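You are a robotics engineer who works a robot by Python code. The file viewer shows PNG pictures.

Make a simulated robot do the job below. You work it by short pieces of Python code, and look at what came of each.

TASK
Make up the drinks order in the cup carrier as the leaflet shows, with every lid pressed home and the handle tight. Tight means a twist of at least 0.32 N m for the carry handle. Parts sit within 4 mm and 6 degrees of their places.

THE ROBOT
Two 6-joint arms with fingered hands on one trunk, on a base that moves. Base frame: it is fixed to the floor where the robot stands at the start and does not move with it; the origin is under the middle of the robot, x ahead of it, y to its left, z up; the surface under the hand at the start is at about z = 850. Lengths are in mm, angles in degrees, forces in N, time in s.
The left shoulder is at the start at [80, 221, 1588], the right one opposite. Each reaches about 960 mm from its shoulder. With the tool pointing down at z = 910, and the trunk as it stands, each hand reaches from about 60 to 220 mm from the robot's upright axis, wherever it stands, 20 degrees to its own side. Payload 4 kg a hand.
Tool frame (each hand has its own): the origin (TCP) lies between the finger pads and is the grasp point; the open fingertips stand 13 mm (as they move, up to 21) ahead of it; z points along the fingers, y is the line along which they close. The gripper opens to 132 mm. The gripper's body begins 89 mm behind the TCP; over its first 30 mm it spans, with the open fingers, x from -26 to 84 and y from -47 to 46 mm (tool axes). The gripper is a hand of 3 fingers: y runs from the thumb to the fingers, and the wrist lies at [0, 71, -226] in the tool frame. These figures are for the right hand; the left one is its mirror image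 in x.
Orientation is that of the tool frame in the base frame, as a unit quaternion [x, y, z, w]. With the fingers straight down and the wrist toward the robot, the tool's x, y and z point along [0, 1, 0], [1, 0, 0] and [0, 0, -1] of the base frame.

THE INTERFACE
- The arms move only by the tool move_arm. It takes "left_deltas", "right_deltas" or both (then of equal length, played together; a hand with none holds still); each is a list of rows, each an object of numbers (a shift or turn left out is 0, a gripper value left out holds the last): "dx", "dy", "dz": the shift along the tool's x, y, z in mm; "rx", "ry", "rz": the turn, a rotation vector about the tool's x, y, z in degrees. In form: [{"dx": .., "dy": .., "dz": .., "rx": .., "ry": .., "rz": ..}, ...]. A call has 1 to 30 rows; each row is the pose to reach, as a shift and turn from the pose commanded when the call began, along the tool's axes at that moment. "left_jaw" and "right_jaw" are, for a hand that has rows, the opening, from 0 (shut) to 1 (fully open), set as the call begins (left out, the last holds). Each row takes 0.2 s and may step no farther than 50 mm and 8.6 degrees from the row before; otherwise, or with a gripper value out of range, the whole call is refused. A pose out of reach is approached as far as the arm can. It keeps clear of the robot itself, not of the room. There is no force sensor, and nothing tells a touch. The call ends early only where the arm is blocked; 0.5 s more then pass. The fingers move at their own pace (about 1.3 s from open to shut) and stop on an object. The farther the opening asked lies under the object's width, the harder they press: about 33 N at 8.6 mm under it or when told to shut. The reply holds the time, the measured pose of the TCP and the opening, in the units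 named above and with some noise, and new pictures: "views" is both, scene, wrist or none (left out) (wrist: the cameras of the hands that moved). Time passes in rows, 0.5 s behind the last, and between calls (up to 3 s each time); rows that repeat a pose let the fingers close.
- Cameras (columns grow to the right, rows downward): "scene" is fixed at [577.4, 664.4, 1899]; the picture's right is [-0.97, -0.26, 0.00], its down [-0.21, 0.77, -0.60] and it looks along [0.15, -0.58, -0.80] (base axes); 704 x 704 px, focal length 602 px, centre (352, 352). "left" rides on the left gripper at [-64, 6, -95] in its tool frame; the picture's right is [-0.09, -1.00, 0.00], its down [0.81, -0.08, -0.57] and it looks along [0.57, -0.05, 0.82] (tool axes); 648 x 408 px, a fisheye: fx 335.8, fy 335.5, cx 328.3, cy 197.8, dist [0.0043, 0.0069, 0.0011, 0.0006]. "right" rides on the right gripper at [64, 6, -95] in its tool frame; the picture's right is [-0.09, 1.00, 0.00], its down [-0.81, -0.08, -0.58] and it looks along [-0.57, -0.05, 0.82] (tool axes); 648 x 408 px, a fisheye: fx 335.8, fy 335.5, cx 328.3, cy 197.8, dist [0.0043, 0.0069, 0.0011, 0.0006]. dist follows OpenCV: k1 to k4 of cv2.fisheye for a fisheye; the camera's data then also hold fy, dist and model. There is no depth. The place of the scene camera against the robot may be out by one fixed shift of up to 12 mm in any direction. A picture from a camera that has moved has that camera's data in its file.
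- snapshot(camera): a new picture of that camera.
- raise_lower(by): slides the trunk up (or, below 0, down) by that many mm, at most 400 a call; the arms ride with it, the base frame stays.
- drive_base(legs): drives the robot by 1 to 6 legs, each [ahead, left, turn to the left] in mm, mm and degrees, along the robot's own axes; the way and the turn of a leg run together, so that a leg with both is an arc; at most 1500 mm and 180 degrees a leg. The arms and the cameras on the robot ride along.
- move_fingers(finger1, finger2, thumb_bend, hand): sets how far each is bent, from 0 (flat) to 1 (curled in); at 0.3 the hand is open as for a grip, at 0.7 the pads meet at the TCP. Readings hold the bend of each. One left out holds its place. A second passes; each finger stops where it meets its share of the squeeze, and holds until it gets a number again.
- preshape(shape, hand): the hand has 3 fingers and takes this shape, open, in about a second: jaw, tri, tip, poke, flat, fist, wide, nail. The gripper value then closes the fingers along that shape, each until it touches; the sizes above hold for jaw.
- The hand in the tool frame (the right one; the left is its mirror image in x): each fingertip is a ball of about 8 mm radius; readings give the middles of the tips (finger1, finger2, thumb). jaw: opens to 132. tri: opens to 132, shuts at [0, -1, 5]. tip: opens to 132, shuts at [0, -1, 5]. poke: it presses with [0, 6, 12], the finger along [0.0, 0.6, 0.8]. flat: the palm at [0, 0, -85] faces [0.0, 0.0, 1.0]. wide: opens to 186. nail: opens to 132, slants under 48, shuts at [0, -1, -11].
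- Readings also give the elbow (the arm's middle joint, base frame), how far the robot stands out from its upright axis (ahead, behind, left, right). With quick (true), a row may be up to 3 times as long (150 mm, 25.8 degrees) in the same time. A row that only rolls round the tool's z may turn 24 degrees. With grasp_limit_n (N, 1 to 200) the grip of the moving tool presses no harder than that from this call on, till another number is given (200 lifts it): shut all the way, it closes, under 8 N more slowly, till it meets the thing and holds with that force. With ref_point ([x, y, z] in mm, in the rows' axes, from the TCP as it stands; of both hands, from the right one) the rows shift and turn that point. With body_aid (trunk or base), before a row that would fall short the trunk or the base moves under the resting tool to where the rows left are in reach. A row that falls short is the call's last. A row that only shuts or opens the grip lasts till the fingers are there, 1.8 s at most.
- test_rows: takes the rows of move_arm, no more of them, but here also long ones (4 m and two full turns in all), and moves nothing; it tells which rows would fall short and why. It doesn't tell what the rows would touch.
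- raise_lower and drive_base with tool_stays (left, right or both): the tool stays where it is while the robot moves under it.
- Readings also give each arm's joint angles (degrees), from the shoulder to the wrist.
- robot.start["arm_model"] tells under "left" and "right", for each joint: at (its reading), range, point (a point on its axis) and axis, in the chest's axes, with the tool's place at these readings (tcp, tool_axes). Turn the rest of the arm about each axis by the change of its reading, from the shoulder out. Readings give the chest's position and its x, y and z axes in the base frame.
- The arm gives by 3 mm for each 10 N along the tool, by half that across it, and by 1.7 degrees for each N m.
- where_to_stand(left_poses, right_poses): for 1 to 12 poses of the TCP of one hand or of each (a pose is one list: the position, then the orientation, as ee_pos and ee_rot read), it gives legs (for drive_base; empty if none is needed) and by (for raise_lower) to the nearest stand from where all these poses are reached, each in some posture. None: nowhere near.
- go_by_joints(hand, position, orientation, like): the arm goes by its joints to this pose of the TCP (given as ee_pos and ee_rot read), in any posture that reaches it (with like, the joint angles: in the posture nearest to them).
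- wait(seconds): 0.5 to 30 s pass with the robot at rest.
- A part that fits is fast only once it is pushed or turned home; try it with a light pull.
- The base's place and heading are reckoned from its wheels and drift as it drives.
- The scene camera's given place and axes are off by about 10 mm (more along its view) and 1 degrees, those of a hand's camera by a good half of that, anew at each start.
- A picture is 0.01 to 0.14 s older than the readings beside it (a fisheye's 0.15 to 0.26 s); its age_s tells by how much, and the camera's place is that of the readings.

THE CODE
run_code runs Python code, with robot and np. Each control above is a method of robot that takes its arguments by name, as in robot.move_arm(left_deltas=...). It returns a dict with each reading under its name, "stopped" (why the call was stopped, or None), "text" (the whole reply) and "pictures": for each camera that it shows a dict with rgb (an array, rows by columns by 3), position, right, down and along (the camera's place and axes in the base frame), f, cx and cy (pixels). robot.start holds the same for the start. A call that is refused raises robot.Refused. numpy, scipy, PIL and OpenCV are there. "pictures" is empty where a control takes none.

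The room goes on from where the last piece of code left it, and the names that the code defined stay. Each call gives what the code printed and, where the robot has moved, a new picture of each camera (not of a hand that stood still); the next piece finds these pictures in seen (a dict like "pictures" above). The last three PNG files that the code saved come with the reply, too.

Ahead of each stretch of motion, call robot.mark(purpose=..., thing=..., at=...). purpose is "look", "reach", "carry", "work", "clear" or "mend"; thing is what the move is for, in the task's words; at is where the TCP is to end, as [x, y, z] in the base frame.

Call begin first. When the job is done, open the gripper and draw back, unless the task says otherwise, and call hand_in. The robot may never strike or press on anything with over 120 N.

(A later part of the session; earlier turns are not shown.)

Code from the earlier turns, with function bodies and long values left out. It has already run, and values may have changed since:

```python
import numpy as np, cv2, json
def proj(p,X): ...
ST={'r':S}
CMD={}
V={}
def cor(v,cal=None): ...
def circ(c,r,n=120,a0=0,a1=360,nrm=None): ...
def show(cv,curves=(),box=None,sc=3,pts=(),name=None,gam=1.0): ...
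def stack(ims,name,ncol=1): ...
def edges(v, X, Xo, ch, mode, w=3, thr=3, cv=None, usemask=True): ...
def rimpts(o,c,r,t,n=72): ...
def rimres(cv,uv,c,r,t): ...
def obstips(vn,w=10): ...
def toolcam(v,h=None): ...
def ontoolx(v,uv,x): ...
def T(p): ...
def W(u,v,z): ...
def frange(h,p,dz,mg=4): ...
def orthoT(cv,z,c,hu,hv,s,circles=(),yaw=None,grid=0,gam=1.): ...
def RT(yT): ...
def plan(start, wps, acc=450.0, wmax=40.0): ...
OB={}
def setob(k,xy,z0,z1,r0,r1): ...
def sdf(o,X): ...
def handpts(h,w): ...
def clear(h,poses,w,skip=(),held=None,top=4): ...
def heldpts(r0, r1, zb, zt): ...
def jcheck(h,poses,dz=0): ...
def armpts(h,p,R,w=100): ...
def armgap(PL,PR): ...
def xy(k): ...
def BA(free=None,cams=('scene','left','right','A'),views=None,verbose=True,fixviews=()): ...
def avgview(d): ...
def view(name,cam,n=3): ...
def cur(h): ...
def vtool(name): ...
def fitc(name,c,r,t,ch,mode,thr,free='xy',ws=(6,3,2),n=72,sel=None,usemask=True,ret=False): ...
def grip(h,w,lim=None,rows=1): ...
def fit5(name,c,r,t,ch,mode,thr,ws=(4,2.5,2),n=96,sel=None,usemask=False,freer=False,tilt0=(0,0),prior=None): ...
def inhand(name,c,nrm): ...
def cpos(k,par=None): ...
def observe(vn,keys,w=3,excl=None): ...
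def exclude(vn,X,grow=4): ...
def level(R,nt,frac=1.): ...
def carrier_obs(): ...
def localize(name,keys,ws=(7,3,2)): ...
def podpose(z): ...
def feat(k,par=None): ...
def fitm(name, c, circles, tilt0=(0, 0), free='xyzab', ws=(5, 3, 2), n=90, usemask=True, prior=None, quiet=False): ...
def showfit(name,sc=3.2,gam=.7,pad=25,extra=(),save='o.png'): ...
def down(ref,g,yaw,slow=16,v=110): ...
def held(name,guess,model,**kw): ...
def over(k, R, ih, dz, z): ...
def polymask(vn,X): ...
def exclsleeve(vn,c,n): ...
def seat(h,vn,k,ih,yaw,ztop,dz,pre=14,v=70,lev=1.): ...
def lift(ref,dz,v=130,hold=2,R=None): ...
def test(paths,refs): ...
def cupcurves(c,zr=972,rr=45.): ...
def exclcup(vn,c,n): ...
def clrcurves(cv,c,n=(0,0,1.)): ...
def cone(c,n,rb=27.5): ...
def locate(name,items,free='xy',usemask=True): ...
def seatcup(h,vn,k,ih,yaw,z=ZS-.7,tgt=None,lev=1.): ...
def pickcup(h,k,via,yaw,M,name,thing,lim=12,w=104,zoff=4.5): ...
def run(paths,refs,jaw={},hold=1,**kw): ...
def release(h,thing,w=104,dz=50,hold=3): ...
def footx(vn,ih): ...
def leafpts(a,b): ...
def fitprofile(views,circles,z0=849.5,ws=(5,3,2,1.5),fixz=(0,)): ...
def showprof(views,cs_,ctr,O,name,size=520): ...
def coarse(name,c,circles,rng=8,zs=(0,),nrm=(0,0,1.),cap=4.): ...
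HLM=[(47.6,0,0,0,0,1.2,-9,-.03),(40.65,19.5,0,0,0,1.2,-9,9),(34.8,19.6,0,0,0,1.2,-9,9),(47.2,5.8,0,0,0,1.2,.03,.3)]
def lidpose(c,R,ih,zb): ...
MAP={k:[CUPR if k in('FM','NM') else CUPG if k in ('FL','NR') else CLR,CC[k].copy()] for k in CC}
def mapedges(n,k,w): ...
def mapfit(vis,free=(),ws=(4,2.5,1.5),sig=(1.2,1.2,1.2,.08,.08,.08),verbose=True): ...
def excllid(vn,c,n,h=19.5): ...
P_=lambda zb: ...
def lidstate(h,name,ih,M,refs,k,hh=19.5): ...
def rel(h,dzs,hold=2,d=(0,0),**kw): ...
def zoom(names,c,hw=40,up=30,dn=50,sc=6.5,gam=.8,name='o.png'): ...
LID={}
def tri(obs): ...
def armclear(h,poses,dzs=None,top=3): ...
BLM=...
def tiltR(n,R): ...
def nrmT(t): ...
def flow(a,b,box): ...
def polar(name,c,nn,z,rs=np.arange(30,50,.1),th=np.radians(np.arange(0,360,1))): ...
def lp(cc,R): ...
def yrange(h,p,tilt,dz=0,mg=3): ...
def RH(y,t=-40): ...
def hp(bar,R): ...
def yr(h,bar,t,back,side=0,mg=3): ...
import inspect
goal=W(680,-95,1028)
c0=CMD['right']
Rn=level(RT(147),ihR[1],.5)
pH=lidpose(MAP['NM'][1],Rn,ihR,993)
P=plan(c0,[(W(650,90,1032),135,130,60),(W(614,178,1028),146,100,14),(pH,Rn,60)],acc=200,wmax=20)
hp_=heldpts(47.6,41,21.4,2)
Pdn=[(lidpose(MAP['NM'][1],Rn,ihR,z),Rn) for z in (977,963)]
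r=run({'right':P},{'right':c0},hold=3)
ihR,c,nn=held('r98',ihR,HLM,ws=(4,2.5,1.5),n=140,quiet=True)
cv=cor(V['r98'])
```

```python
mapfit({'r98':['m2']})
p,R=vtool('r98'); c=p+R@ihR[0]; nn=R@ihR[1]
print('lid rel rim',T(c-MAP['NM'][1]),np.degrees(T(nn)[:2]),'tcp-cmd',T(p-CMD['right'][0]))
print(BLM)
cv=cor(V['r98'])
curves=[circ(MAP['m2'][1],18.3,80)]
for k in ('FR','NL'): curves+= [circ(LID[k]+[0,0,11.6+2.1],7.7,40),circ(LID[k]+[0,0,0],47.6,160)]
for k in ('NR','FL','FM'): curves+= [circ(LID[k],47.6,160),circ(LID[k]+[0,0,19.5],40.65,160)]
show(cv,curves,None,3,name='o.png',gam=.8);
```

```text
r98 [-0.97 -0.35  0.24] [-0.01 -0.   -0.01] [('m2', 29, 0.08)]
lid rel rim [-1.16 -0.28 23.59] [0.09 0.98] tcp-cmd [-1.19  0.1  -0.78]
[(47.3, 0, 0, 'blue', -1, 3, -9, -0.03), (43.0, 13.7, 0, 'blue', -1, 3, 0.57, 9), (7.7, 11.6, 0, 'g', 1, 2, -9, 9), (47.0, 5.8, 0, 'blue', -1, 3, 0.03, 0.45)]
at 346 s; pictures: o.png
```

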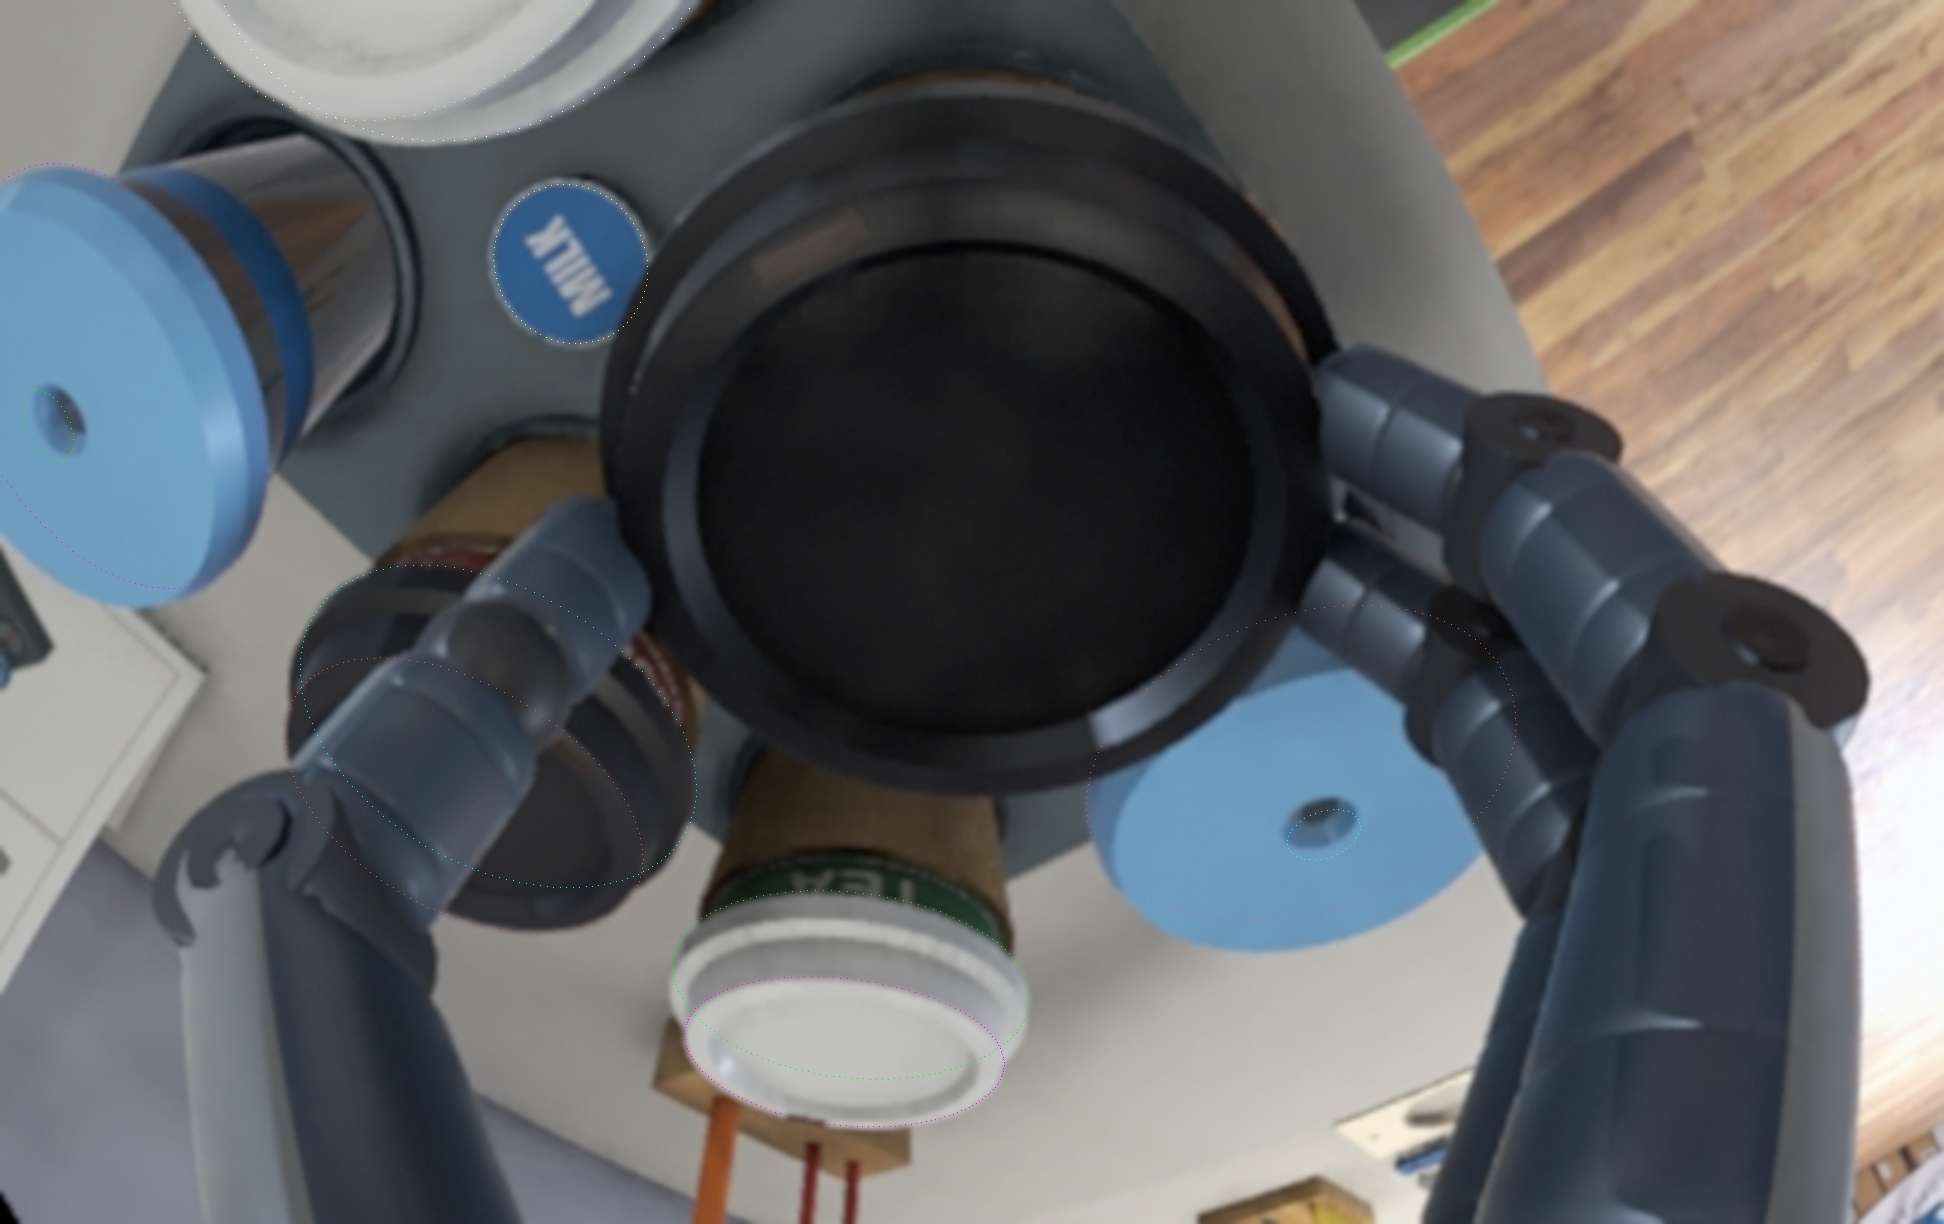

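```python
h='right'; c0=CMD[h]; p,R=vtool('r98')
Rn2=level(R,ihR[1],.6)
off=c0[0]-p; dR=c0[1]@R.T
tg=lambda z:(lidpose(MAP['NM'][1],Rn2,ihR,z)+off*[.85,.85,1],dR@Rn2)
robot.mark(purpose='carry',thing='black lid',at=list(map(float,tg(964)[0])))
P=plan(c0,[(*tg(977),45,3),(*tg(964),25)],acc=200)
r=run({h:P},{h:c0},hold=3,check=False)
ihR,c,nn=lidstate(h,'r99',ihR,HLM,['m2'],'NM')
showfit('r99',pad=60,sc=2.6);
```

```text
t=347.7 right: T[611.42 184.1  984.44] err [-0.55 -0.66 -1.47] yawT 146.9 tilt [0.02 0.64] grip 74.5 chestz 1585.6
  in hand [ 0.33  0.8  20.9 ] [-0.96  0.27]
  lid rel. rim [-0.32  0.08 -4.68] lean [0.28 0.3 ] tcp-cmd [-1.26  0.09 -0.79] corr [-0.7   0.74  0.67] tips [[11.7, 46.2, 5.1], [-12.1, 45.0, 5.7], [-0.1, -46.8, 4.5]] [(26, 0.21, 0.22), (90, -0.25, 0.56), (110, 0.11, 0.21), (15, -1.01, 1.01)]
at 348 s; pictures: scene, right, o.png
```

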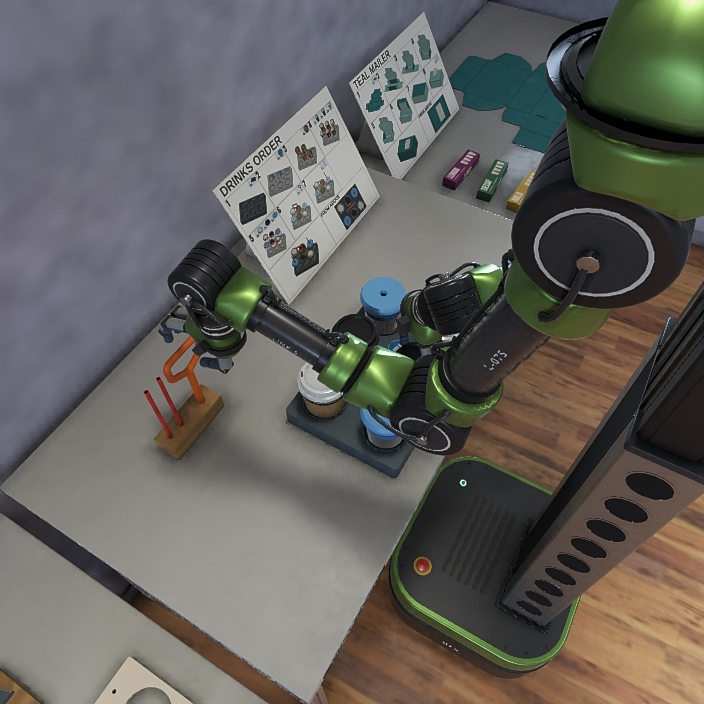

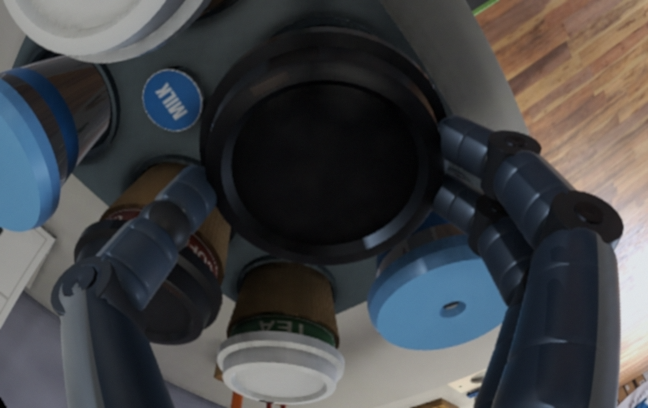

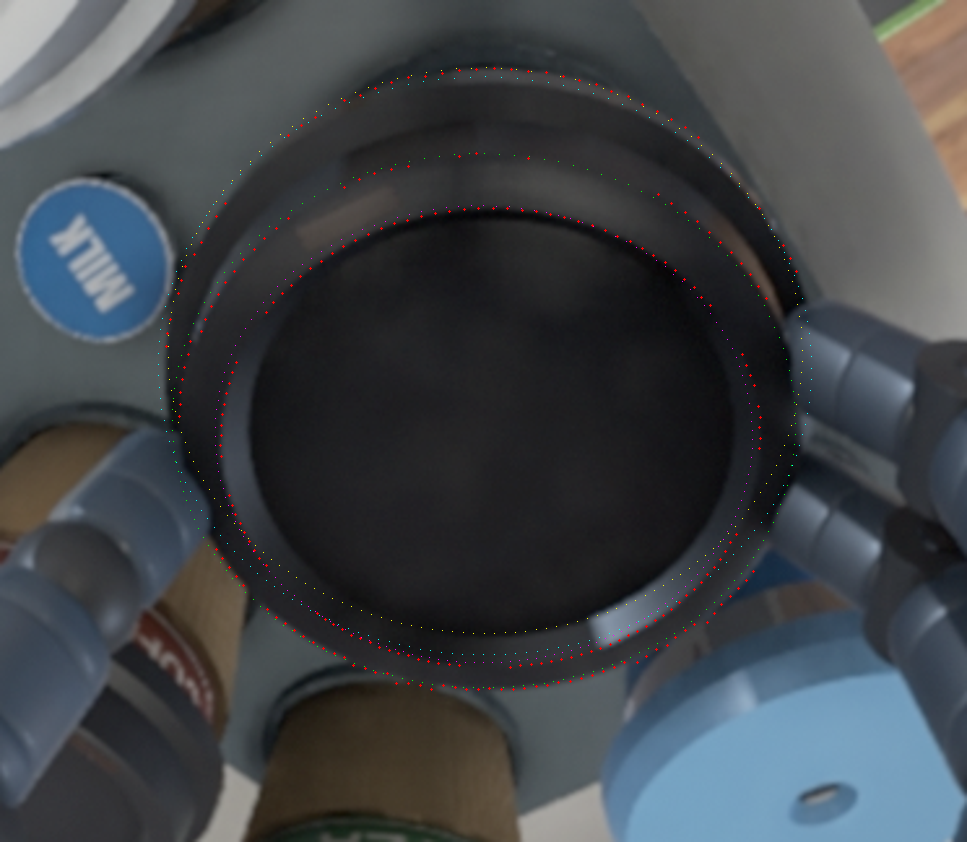

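```python
robot.mark(purpose='work',thing='black lid',at=list(map(float,CMD[h][0]+[0,0,-8.6])))
r=rel(h,[-3,-6,-8.6],hold=3)
ihR,c,nn=lidstate(h,'r100',ihR,HLM,['m2'],'NM')
```

```text
t=349.0 right: T[610.95 184.65 982.55] err [-1.02 -0.12  5.25] yawT 146.9 tilt [-0.22  0.85] grip 74.3 chestz 1588.0
  in hand [ 0.51  0.94 20.06] [-1.22  0.44]
  lid rel. rim [-0.87  0.25 -5.14] lean [0.52 0.41] tcp-cmd [-1.51  0.28  6.51] corr [-0.5   0.39  1.25] tips [[11.7, 46.2, 5.1], [-12.1, 45.0, 5.7], [-0.1, -46.8, 4.5]] [(26, 0.07, 0.16), (86, -0.28, 0.44), (105, 0.12, 0.23), (15, -1.06, 1.06)]
at 349 s; pictures: scene
```

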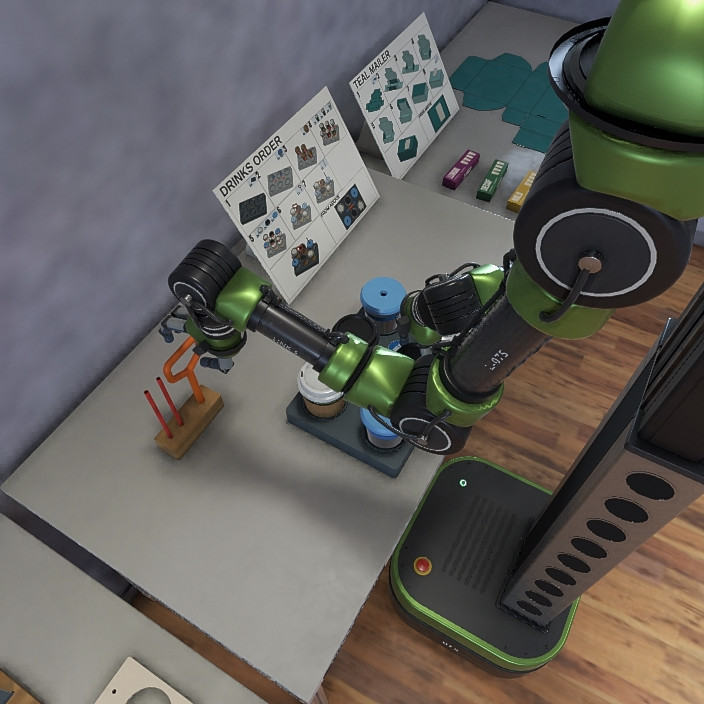

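```python
robot.mark(purpose='work',thing='black lid',at=list(map(float,CMD[h][0]+[0,0,17])))
r=rel(h,[5,10,14,17],hold=3)
ihR,c,nn=lidstate(h,'r101',ihR,HLM,['m2'],'NM')
view('s101','scene')
stack([show(cor(V[n]),[],(180,0,470,290),3.2,gam=.6) for n in ('r99','r101')],'o.png',2)
```

```text
t=350.5 right: T[610.6  185.29 992.64] err [-1.36  0.53 -1.67] yawT 146.9 tilt [0.   0.53] grip 74.5 chestz 1586.6
  in hand [ 0.25  0.9  21.32] [-0.54  0.27]
  lid rel. rim [-0.59  0.46  3.1 ] lean [0.07 0.08] tcp-cmd [-1.49  0.4  -0.99] corr [-0.13 -0.12  0.69] tips [[11.7, 46.2, 5.1], [-12.1, 45.0, 5.7], [-0.1, -46.8, 4.5]] [(25, 0.09, 0.21), (91, -0.44, 0.55), (115, 0.08, 0.25), (15, -1.0, 1.0)]
at 351 s; pictures: scene, right, o.png
```

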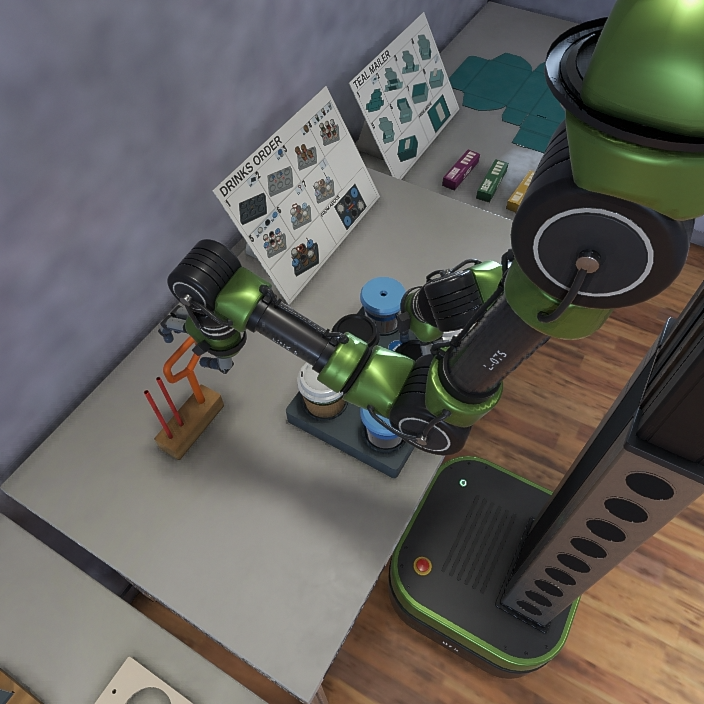

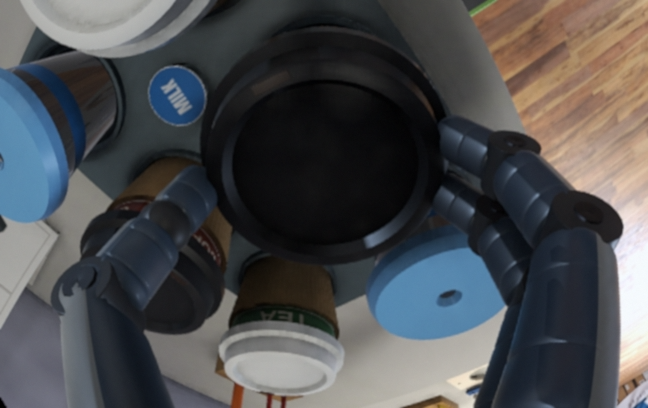

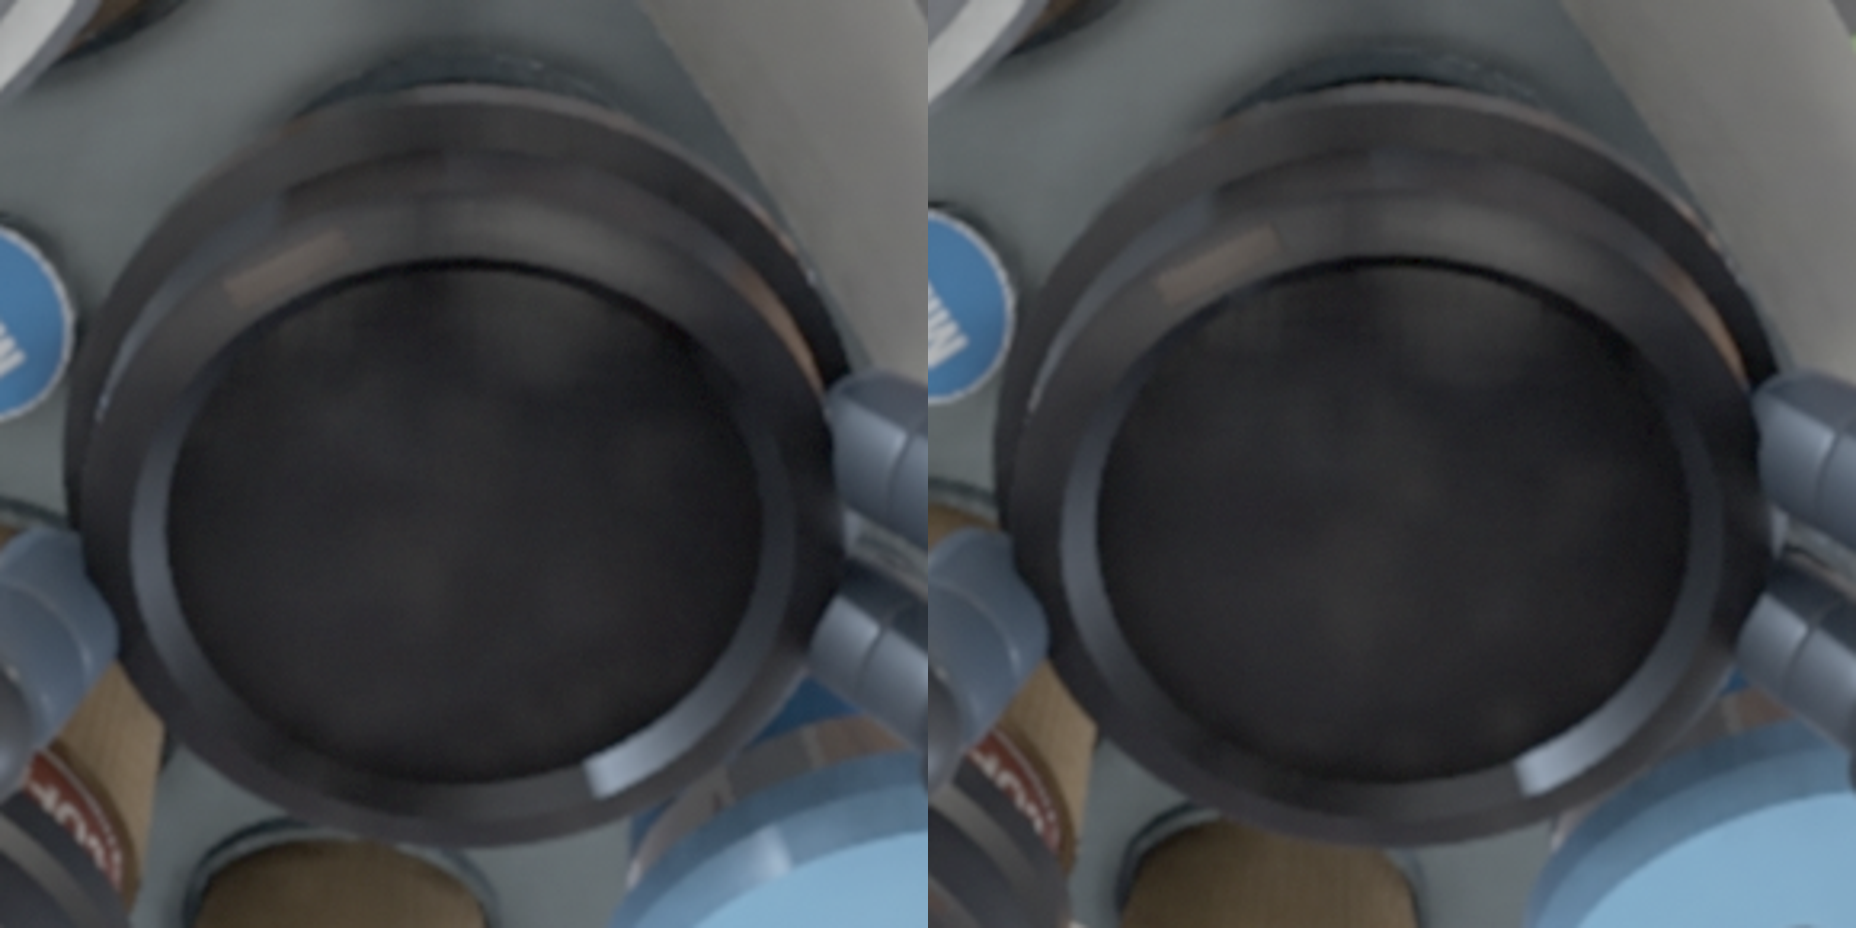

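```python
view('s101','scene',n=8)
cv=cor(V['s101']); u=proj(cv,MAP['NM'][1]); print(u)
p,R=vtool('r101'); c=p+R@ihR[0]
a=show(cv,[],(u[0]-45,u[1]-40,u[0]+45,u[1]+50),10,gam=.55)
b=show(cv,[circ(c,47.6,120),circ(MAP['NM'][1],43.5,120)],(u[0]-45,u[1]-40,u[0]+45,u[1]+50),10,gam=.55)
stack([a,b],'o.png',2)
```

```text
[416.42 363.42]
at 351 s; pictures: o.png
```

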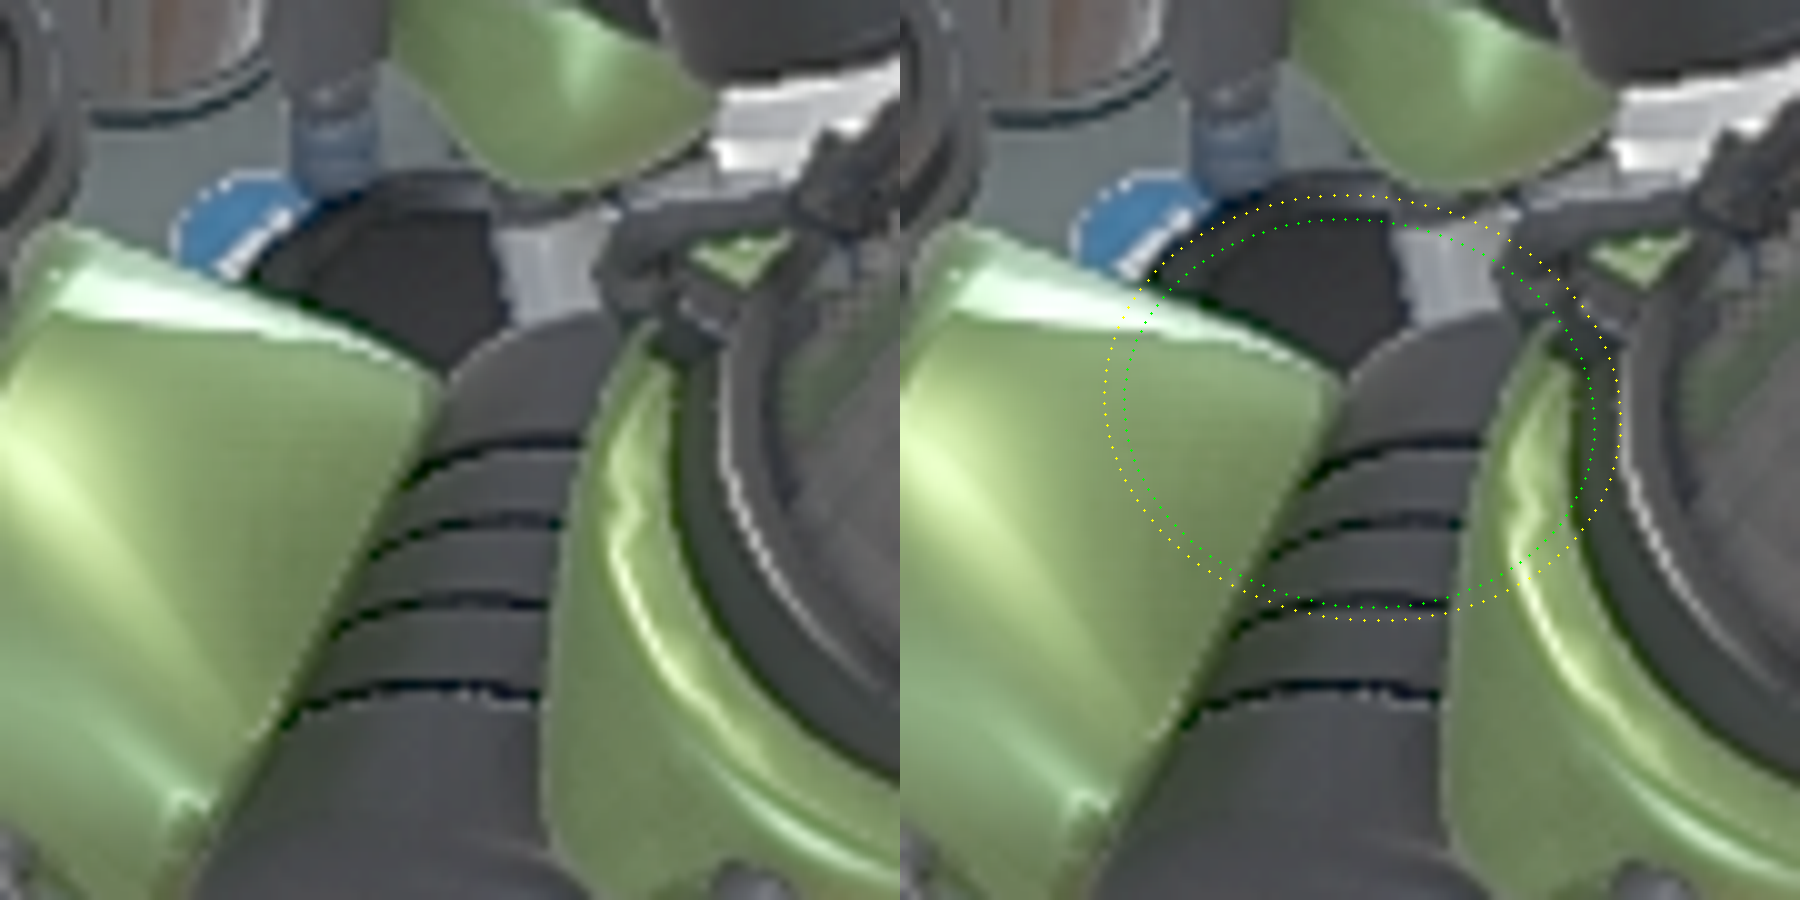

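```python
for k in ('FL','NR','FM'): MAP['l'+k]=[HLM,LID[k].copy()]
for k in ('NL','FR'): MAP['l'+k]=[BLM,LID[k].copy()]
zc={'r101':CMD['right'][0].copy()}; zc['r100']=zc['r101']-[0,0,17]; zc['r99']=zc['r100']+[0,0,8.6]; zc['r98']=pH
refs=['m2','lFL','lNL','lFR','lNR']
names=['r98','r99','r100','r101']
mapfit({n:refs for n in names},free=['lFL','lNL','lFR','lNR'],ws=(3,2,1.5),verbose=True)
for n in names:
    p,R=vtool(n); print(n,T(p-zc[n]),np.degrees(T(R[:,2])[:2]))
```

```text
lFL [744.06 299.96 963.56]
lNL [610.9  300.76 962.53]
lFR [743.36  68.52 963.2 ]
lNR [610.35  69.74 964.38]
r98 [-1.   -0.34  1.2 ] [-0.04 -0.08 -0.12] [('m2', 29, 0.09), ('lFL', 34, 0.17), ('lFL', 79, 0.16), ('lFL', 66, 0.33), ('lNL', 24, 0.22), ('lNL', 20, 0.16), ('lFR', 33, 0.22), ('lFR', 13, 0.08), ('lFR', 20, 0.11), ('lNR', 6, 0.05), ('lNR', 23, 0.13), ('lNR', 20, 0.18), ('lNR', 6, 0.1)]
r99 [-0.42  0.94  1.11] [-0.13 -0.07 -0.01] [('m2', 40, 0.09), ('lFL', 33, 0.17), ('lFL', 78, 0.22), ('lFL', 63, 0.19), ('lNL', 17, 0.18), ('lNL', 24, 0.14), ('lNL', 20, 0.16), ('lFR', 24, 0.17), ('lFR', 6, 0.08), ('lNR', 6, 0.2), ('lNR', 24, 0.21), ('lNR', 21, 0.2)]
r100 [-0.18  0.44  0.94] [-0.04 -0.01  0.01] [('m2', 43, 0.11), ('lFL', 33, 0.15), ('lFL', 68, 0.19), ('lFL', 67, 0.3), ('lNL', 17, 0.32), ('lNL', 24, 0.16), ('lNL', 20, 0.18), ('lFR', 24, 0.11), ('lNR', 6, 0.17), ('lNR', 23, 0.22), ('lNR', 21, 0.21)]
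r101 [ 0.22 -0.31  0.86] [-0.03 -0.09 -0.06] [('m2', 38, 0.06), ('lFL', 33, 0.13), ('lFL', 79, 0.16), ('lFL', 56, 0.35), ('lNL', 7, 0.25), ('lNL', 25, 0.14), ('lNL', 20, 0.19), ('lFR', 27, 0.1), ('lFR', 8, 0.13), ('lNR', 6, 0.17), ('lNR', 24, 0.24), ('lNR', 21, 0.13)]
r98 [-1.37  0.17  0.14] [-0.22 -0.11]
r99 [-1.21  0.2  -0.5 ] [-0.12  0.58]
r100 [-1.25  0.29  6.15] [-0.24  0.83]
r101 [-1.32  0.28 -0.85] [-0.1   0.57]
at 351 s; pictures: none, as the robot has not moved
```

```python
def lidedge(n,ih):
    p,R=vtool(n); cv=cor(V[n]); out=[]
    c=p+R@ih[0]; nn=R@ih[1]
    return cv,c,nn
for n in ('r96','r97','r98','r99','r100','r101'):
    print(n,[flow('r98',n,b) for b in ((270,70,380,100),(350,222,400,255),(215,120,245,200))], 'fingers',[flow('r98',n,b)[0] for b in ((450,120,520,170),(170,170,200,200))])
# expected image shift per +1 mm along tool z
p,R=vtool('r98'); cv=cor(V['r98'])
for X in ([34.8,0,1.5],[-30,18,1.5],[0,-35,1.5]):
    a=proj(cv,p+R@np.array(X)); b=proj(cv,p+R@(np.array(X)+[0,0,1])); print(a,b-a)
print([ (robot.snapshot(camera='right')['pictures']['right']['position']) for i in range(3)])
print([k for k in V if k[0]=='r'][-26:])
```

```text
Traceback (most recent call last):
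  File "code199", line 6, in <module>
    print(n,[flow('r98',n,b) for b in ((270,70,380,100),(350,222,400,255),(215,120,245,200))], 'fingers',[flow('r98',n,b)[0] for b in ((450,120,520,170),(170,170,200,200))])
             ~~~~^^^^^^^^^^^
  File "code146", line 3, in flow
    M=np.eye(2,3,dtype=np.float32); cc,M=cv2.findTransformECC(A,B,M,cv2.MOTION_TRANSLATION,(3,200,1e-6),None,3); return M[:,2].round(2),round(cc,3)
                                         ~~~~~~~~~~~~~~~~~~~~^^^^^^^^^^^^^^^^^^^^^^^^^^^^^^^^^^^^^^^^^^^^^^^^^^
cv2.error: OpenCV(4.12.0) /io/opencv/modules/video/src/ecc.cpp:589: error: (-7:Iterations do not converge) The algorithm stopped before its convergence. The correlation is going to be minimized. Images may be uncorrelated or non-overlapped in function 'findTransformECC'
at 351 s; pictures: none, as the robot has not moved
```

```python
def sflow(a,b,box):
    try: return flow(a,b,box)
    except Exception: return None
for n in ('r97','r99','r100','r101'):
    print(n,[sflow('r98',n,b) for b in ((270,70,380,100),(350,222,400,255),(215,120,245,200))], 'fingers',[sflow('r98',n,b) for b in ((455,125,520,165),(175,175,200,200))])
p,R=vtool('r98'); cv=cor(V['r98'])
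for X in ([34.8,0,1.5],[-30,18,1.5],[0,-35,1.5]):
    a=proj(cv,p+R@np.array(X)); b=proj(cv,p+R@(np.array(X)+[0,0,1])); print(a,b-a)
print([ (robot.snapshot(camera='right')['pictures']['right']['position']) for i in range(3)])
print([k for k in V if k[0]=='r'][-26:])
```

```text
r97 [(array([0.97, 0.23], dtype=float32), 0.711), (array([-21.4 ,  11.26], dtype=float32), 0.689), None] fingers [(array([-3.55,  3.78], dtype=float32), 0.4), (array([ 0.26, -1.42], dtype=float32), 0.941)]
r99 [(array([-0.65,  0.45], dtype=float32), 0.983), (array([-0.15, -0.08], dtype=float32), 0.799), (array([-0.14,  0.2 ], dtype=float32), 0.995)] fingers [(array([0.17, 0.04], dtype=float32), 0.996), (array([-0.05,  0.04], dtype=float32), 0.966)]
r100 [(array([-0.83,  0.92], dtype=float32), 0.979), (array([0.72, 0.75], dtype=float32), 0.833), (array([-0.46,  1.54], dtype=float32), 0.982)] fingers [(array([1.04, 0.15], dtype=float32), 0.997), (array([-0.  ,  0.08], dtype=float32), 0.95)]
r101 [(array([-0.29, -0.27], dtype=float32), 0.978), (array([-0. , -0.5], dtype=float32), 0.799), (array([ 0.47, -0.39], dtype=float32), 0.99)] fingers [(array([ 0.02, -0.03], dtype=float32), 0.999), (array([ 0.19, -0.02], dtype=float32), 0.972)]
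[309.51  79.93] [ 0.18 -0.92]
[376.34 244.37] [-0.28 -1.77]
[221.66 190.63] [ 0.72 -1.61]
[array([ 585.1,  -18. , 1087.8]), array([ 585.1,  -18. , 1087.8]), array([ 585.1,  -18. , 1087.8])]
['r73', 'r74', 'r75', 'r76', 'r77', 'r79', 'r80', 'r81', 'r82', 'r83', 'r84', 'r85', 'r86', 'r89', 'r90', 'r91', 'r92', 'r93', 'r94', 'r95', 'r96', 'r97', 'r98', 'r99', 'r100', 'r101']
at 351 s; pictures: none, as the robot has not moved
```

```python
for n in ['r80','r81','r82','r83','r84','r85','r86']:
    print(n,T(vtool(n)[0]))
```

```text
r80 [ 743.55   67.44 1000.43]
r81 [743.98  68.37 973.98]
r82 [743.94  68.35 971.07]
r83 [744.11  68.96 980.07]
r84 [ 743.46   67.76 1014.57]
r85 [ 582.65 -193.46  914.84]
r86 [ 581.48 -192.25  869.01]
at 351 s; pictures: none, as the robot has not moved
```

```python
for n in [k for k in V if k[0]=='r'][-48:-19]: print(n,T(vtool(n)[0]))
for n in ['r89','r90','r91','r92','r93']: print(n,T(vtool(n)[0]))
```

```text
r44 [ 599.8  -316.43  875.74]
r45 [ 743.72   69.5  1005.08]
r46 [ 744.4    69.55 1005.87]
r47 [743.05 -70.38 958.86]
r48 [741.64 -26.28 879.72]
r49 [742.31 -27.15 879.74]
r50 [741.25 -51.12 924.92]
r51 [742.11 -51.11 924.2 ]
r52 [608.2  300.83 998.93]
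r53 [610.05 298.15 971.6 ]
r54 [610.14 298.41 970.05]
r55 [610.18 298.52 969.21]
r56 [609.89 297.29 978.22]
r57 [ 609.67  299.34 1016.39]
r58 [ 823.01 -292.87  911.98]
r62 [ 823.53 -290.46  912.28]
r67 [ 823.53 -289.18  911.23]
r68 [ 824.77 -290.22  862.83]
r69 [ 825.19 -288.6   864.42]
r70 [751.81 -73.71 870.46]
r71 [752.07 -74.13 867.84]
r72 [750.8  -74.68 864.44]
r73 [750.5  -74.85 864.2 ]
r74 [754.8  -30.47 884.96]
r75 [753.61 -28.11 880.54]
r76 [753.59 -28.16 880.75]
r77 [753.83 -50.94 925.44]
r79 [ 753.23  -50.92 1013.75]
r80 [ 743.55   67.44 1000.43]
r89 [ 581.44 -192.15  869.6 ]
r90 [ 581.37 -192.34  869.91]
r91 [ 641.51 -158.34  899.95]
r92 [ 611.54  186.72 1011.85]
r93 [ 668.25 -114.94  985.28]
at 351 s; pictures: none, as the robot has not moved
```

```python
ls=[k for k in V if k[0]=='l' and V[k]['cam']=='left'][-22:]
for n in ls: print(n,T(vtool(n)[0]))
```

```text
l61 [610.06  69.98 993.05]
l62 [ 609.54   69.68 1028.92]
l63 [1076.    565.2  1103.14]
l64 [1075.37  563.04  924.43]
l65 [1072.65  560.27  869.57]
l66 [1073.1   560.86  871.32]
l67 [1073.04  561.24 1050.44]
l71 [1085.63  532.95 1071.3 ]
l72 [1087.2   532.82  870.48]
l75 [1087.28  533.21  869.2 ]
l76 [1087.25  533.2   869.85]
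l77 [1086.91  532.97  891.4 ]
l78 [1086.76  532.61  980.51]
l79 [1086.64  533.35 1123.28]
l84 [1086.83  533.34 1122.99]
l85 [ 742.64  181.57 1013.95]
l86 [741.92 184.47 984.59]
l87 [742.25 183.93 982.68]
l88 [742.03 184.44 990.91]
l89 [ 741.52  184.13 1028.24]
l91 [ 920.44  419.32 1089.78]
l92 [ 920.65  419.75 1089.41]
at 351 s; pictures: none, as the robot has not moved
```

```python
for n in ('l86','l87','l88'):
    print(n,[sflow('l85',n,b) for b in ((270,70,380,100),(250,222,300,255),(403,120,433,200),(215,120,245,200))])
```

```text
l86 [(array([-1.28,  0.62], dtype=float32), 0.987), (array([6.14, 0.3 ], dtype=float32), 0.899), (array([-0.01,  0.29], dtype=float32), 0.995), (array([-0.18, -0.04], dtype=float32), 0.978)]
l87 [(array([-1.14,  1.13], dtype=float32), 0.985), (array([3.39, 0.1 ], dtype=float32), 0.903), (array([-0.09,  1.4 ], dtype=float32), 0.993), (array([-1.99,  0.91], dtype=float32), 0.979)]
l88 [(array([-1.12,  0.29], dtype=float32), 0.989), (array([-3.64, -6.32], dtype=float32), 0.913), (array([-0.19, -0.1 ], dtype=float32), 0.992), (array([0.04, 0.33], dtype=float32), 0.978)]
at 351 s; pictures: none, as the robot has not moved
```

```python
cP=CMD[h]
r=rel(h,[-4.5,-8.3],hold=1,d=(0.8,-1.2))
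c0=CMD[h]
robot.mark(purpose='clear',thing='black lid',at=list(map(float,c0[0]+[0,0,45])))
r=run({h:[c0]*3+[(c0[0]+[0,0,z],c0[1]) for z in (4,8.3)]},{h:c0},jaw={h:100},hold=3,check=False)
view('r102','right')
ih2,c,nn=held('r102',(np.array([0.3,0.9,29.5]),ihR[1]),HLM,ws=(5,2.5,1.5),n=140,quiet=True); excllid('r102',c,nn,19.5)
mapfit({n:refs for n in ('r101','r102')},ws=(3,2,1.5),verbose=False)
for n,cc in (('r101',cP),('r102',CMD[h])):
    p,R=vtool(n); print(n,T(p-cc[0]),np.degrees(T(R[:,2])[:2]))
p,R=vtool('r102'); print('lid',T(p+R@ih2[0]),np.degrees(T(R@ih2[1])[:2]))
```

```text
t=351.7 right: T[612.36 183.89 984.6 ] err [-0.4   0.32 -1.41] yawT 146.9 tilt [-0.04  0.47] grip 74.5 chestz 1586.7
t=354.4 right: T[611.92 183.65 993.29] err [-0.85  0.08 -1.02] yawT 146.9 tilt [0.03 0.63] grip 99.2 chestz 1586.7
  in hand [-1.07  0.77 29.8 ] [-0.86  0.15]
r101 [-1.32  0.28 -0.85] [-0.1   0.57]
r102 [-1.3  -0.07 -1.14] [-0.11  0.57]
lid [611.34 185.11 963.38] [0.46 0.23]
at 354 s; pictures: scene, right
```

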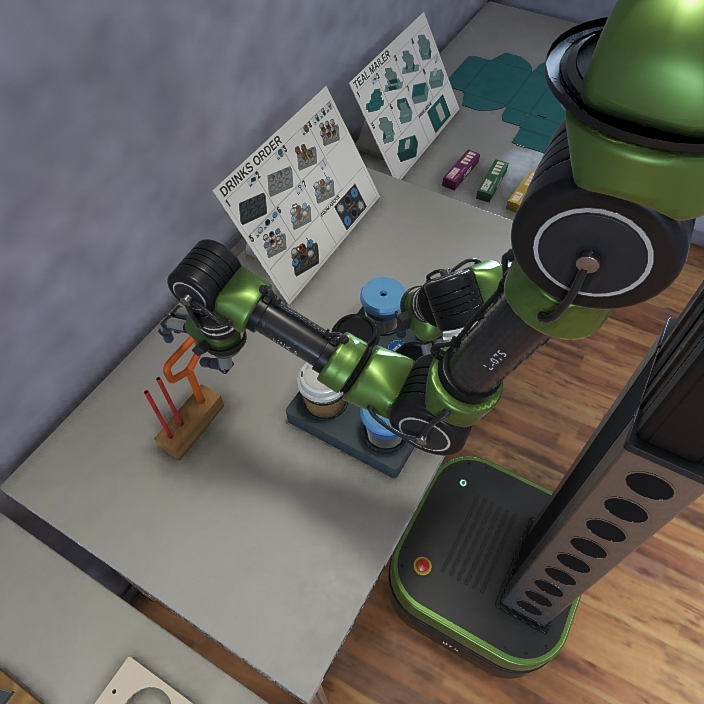

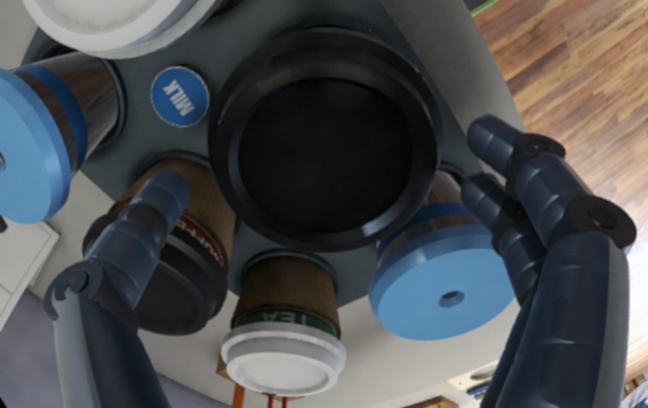

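```python
lidrest=p+R@ih2[0]
c0=CMD[h]
tgt=c0[0]+c0[1]@np.array([-1.2,-0.1,8.8])
robot.mark(purpose='mend',thing='black lid',at=list(map(float,tgt)))
r=run({h:[(c0[0]+(tgt-c0[0])*t,c0[1]) for t in (.55,1)]},{h:c0},hold=2,check=False)
r=grip('right',0,12,rows=3)
view('r103','right')
ihR,c,nn=held('r103',(np.array([0.2,0.9,21.4]),ihR[1]),HLM,ws=(4,2.5,1.5),n=140,quiet=True); excllid('r103',c,nn,19.5)
mapfit({'r103':refs},ws=(3,2,1.5),verbose=False)
p,R=vtool('r103'); print('tcp-cmd',T(p-CMD[h][0]),'lid',T(p+R@ihR[0]),np.degrees(T(R@ihR[1])[:2]))
```

```text
t=355.3 right: T[611.51 184.56 984.26] err [-1.99 -0.09 -1.27] yawT 146.8 tilt [-0.05  0.62] grip 99.2 chestz 1586.7
t 357.1 grip 73.1 tips [[12.1, 45.3, 5.5], [-12.4, 45.0, 5.4], [0.6, -46.7, 3.8]] pos [612.13 184.   983.6 ] None
  in hand [ 0.78  0.58 21.51] [-1.09  0.37]
tcp-cmd [-1.24  0.41 -0.46] lid [611.29 184.96 963.55] [0.44 0.5 ]
at 357 s; pictures: scene, right
```

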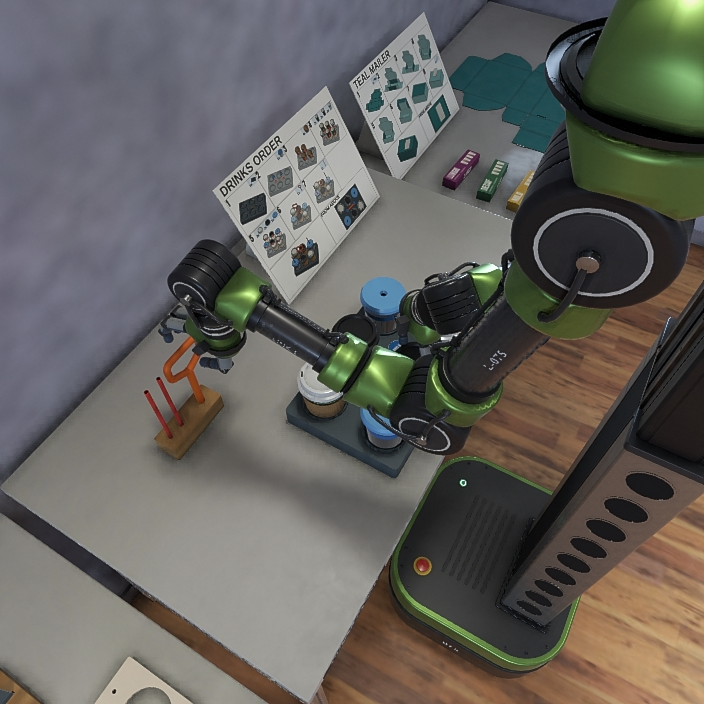

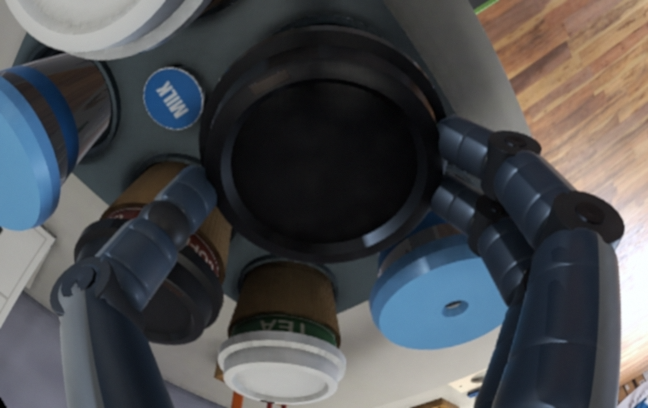

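```python
robot.mark(purpose='mend',thing='black lid',at=list(map(float,CMD[h][0]+[0,0,14])))
r=rel(h,[3,7,11,14],hold=3)
def st(name,ih):
    view(name,'right'); ih2,c,nn=held(name,ih,HLM,ws=(4,2.5,1.5),n=140,quiet=True); excllid(name,c,nn,19.5)
    mapfit({name:refs},ws=(3,2,1.5),verbose=False)
    p,R=vtool(name); print('tcp-cmd',T(p-CMD[h][0]),'lid',T(p+R@ih2[0]),np.degrees(T(R@ih2[1])[:2]),ST['r']['right_fingertips'])
    print('pad shift',[sflow('r103',name,b) for b in ((270,70,380,100),(350,222,400,255),(215,120,245,200))])
    return ih2
ihR=st('r104',ihR)
stack([show(cor(V[n]),[],(230,0,430,80),8,gam=.6) for n in ('r98','r101','r104')],'o.png',1)
```

```text
t=358.6 right: T[612.93 184.15 998.03] err [-0.57 -0.51 -1.5 ] yawT 147.0 tilt [0.03 0.6 ] grip 73.0 chestz 1586.7
  in hand [ 0.83  0.47 21.62] [-1.11  0.6 ]
tcp-cmd [-1.01 -0.03 -1.04] lid [611.6  184.41 976.86] [0.22 0.66] [[12.1, 45.3, 5.5], [-12.4, 45.0, 5.4], [0.6, -46.7, 3.8]]
pad shift [(array([ 0.12, -0.19], dtype=float32), 0.993), (array([ 0.06, -0.6 ], dtype=float32), 0.99), (array([-0.01, -0.24], dtype=float32), 0.998)]
at 359 s; pictures: scene, right, o.png
```

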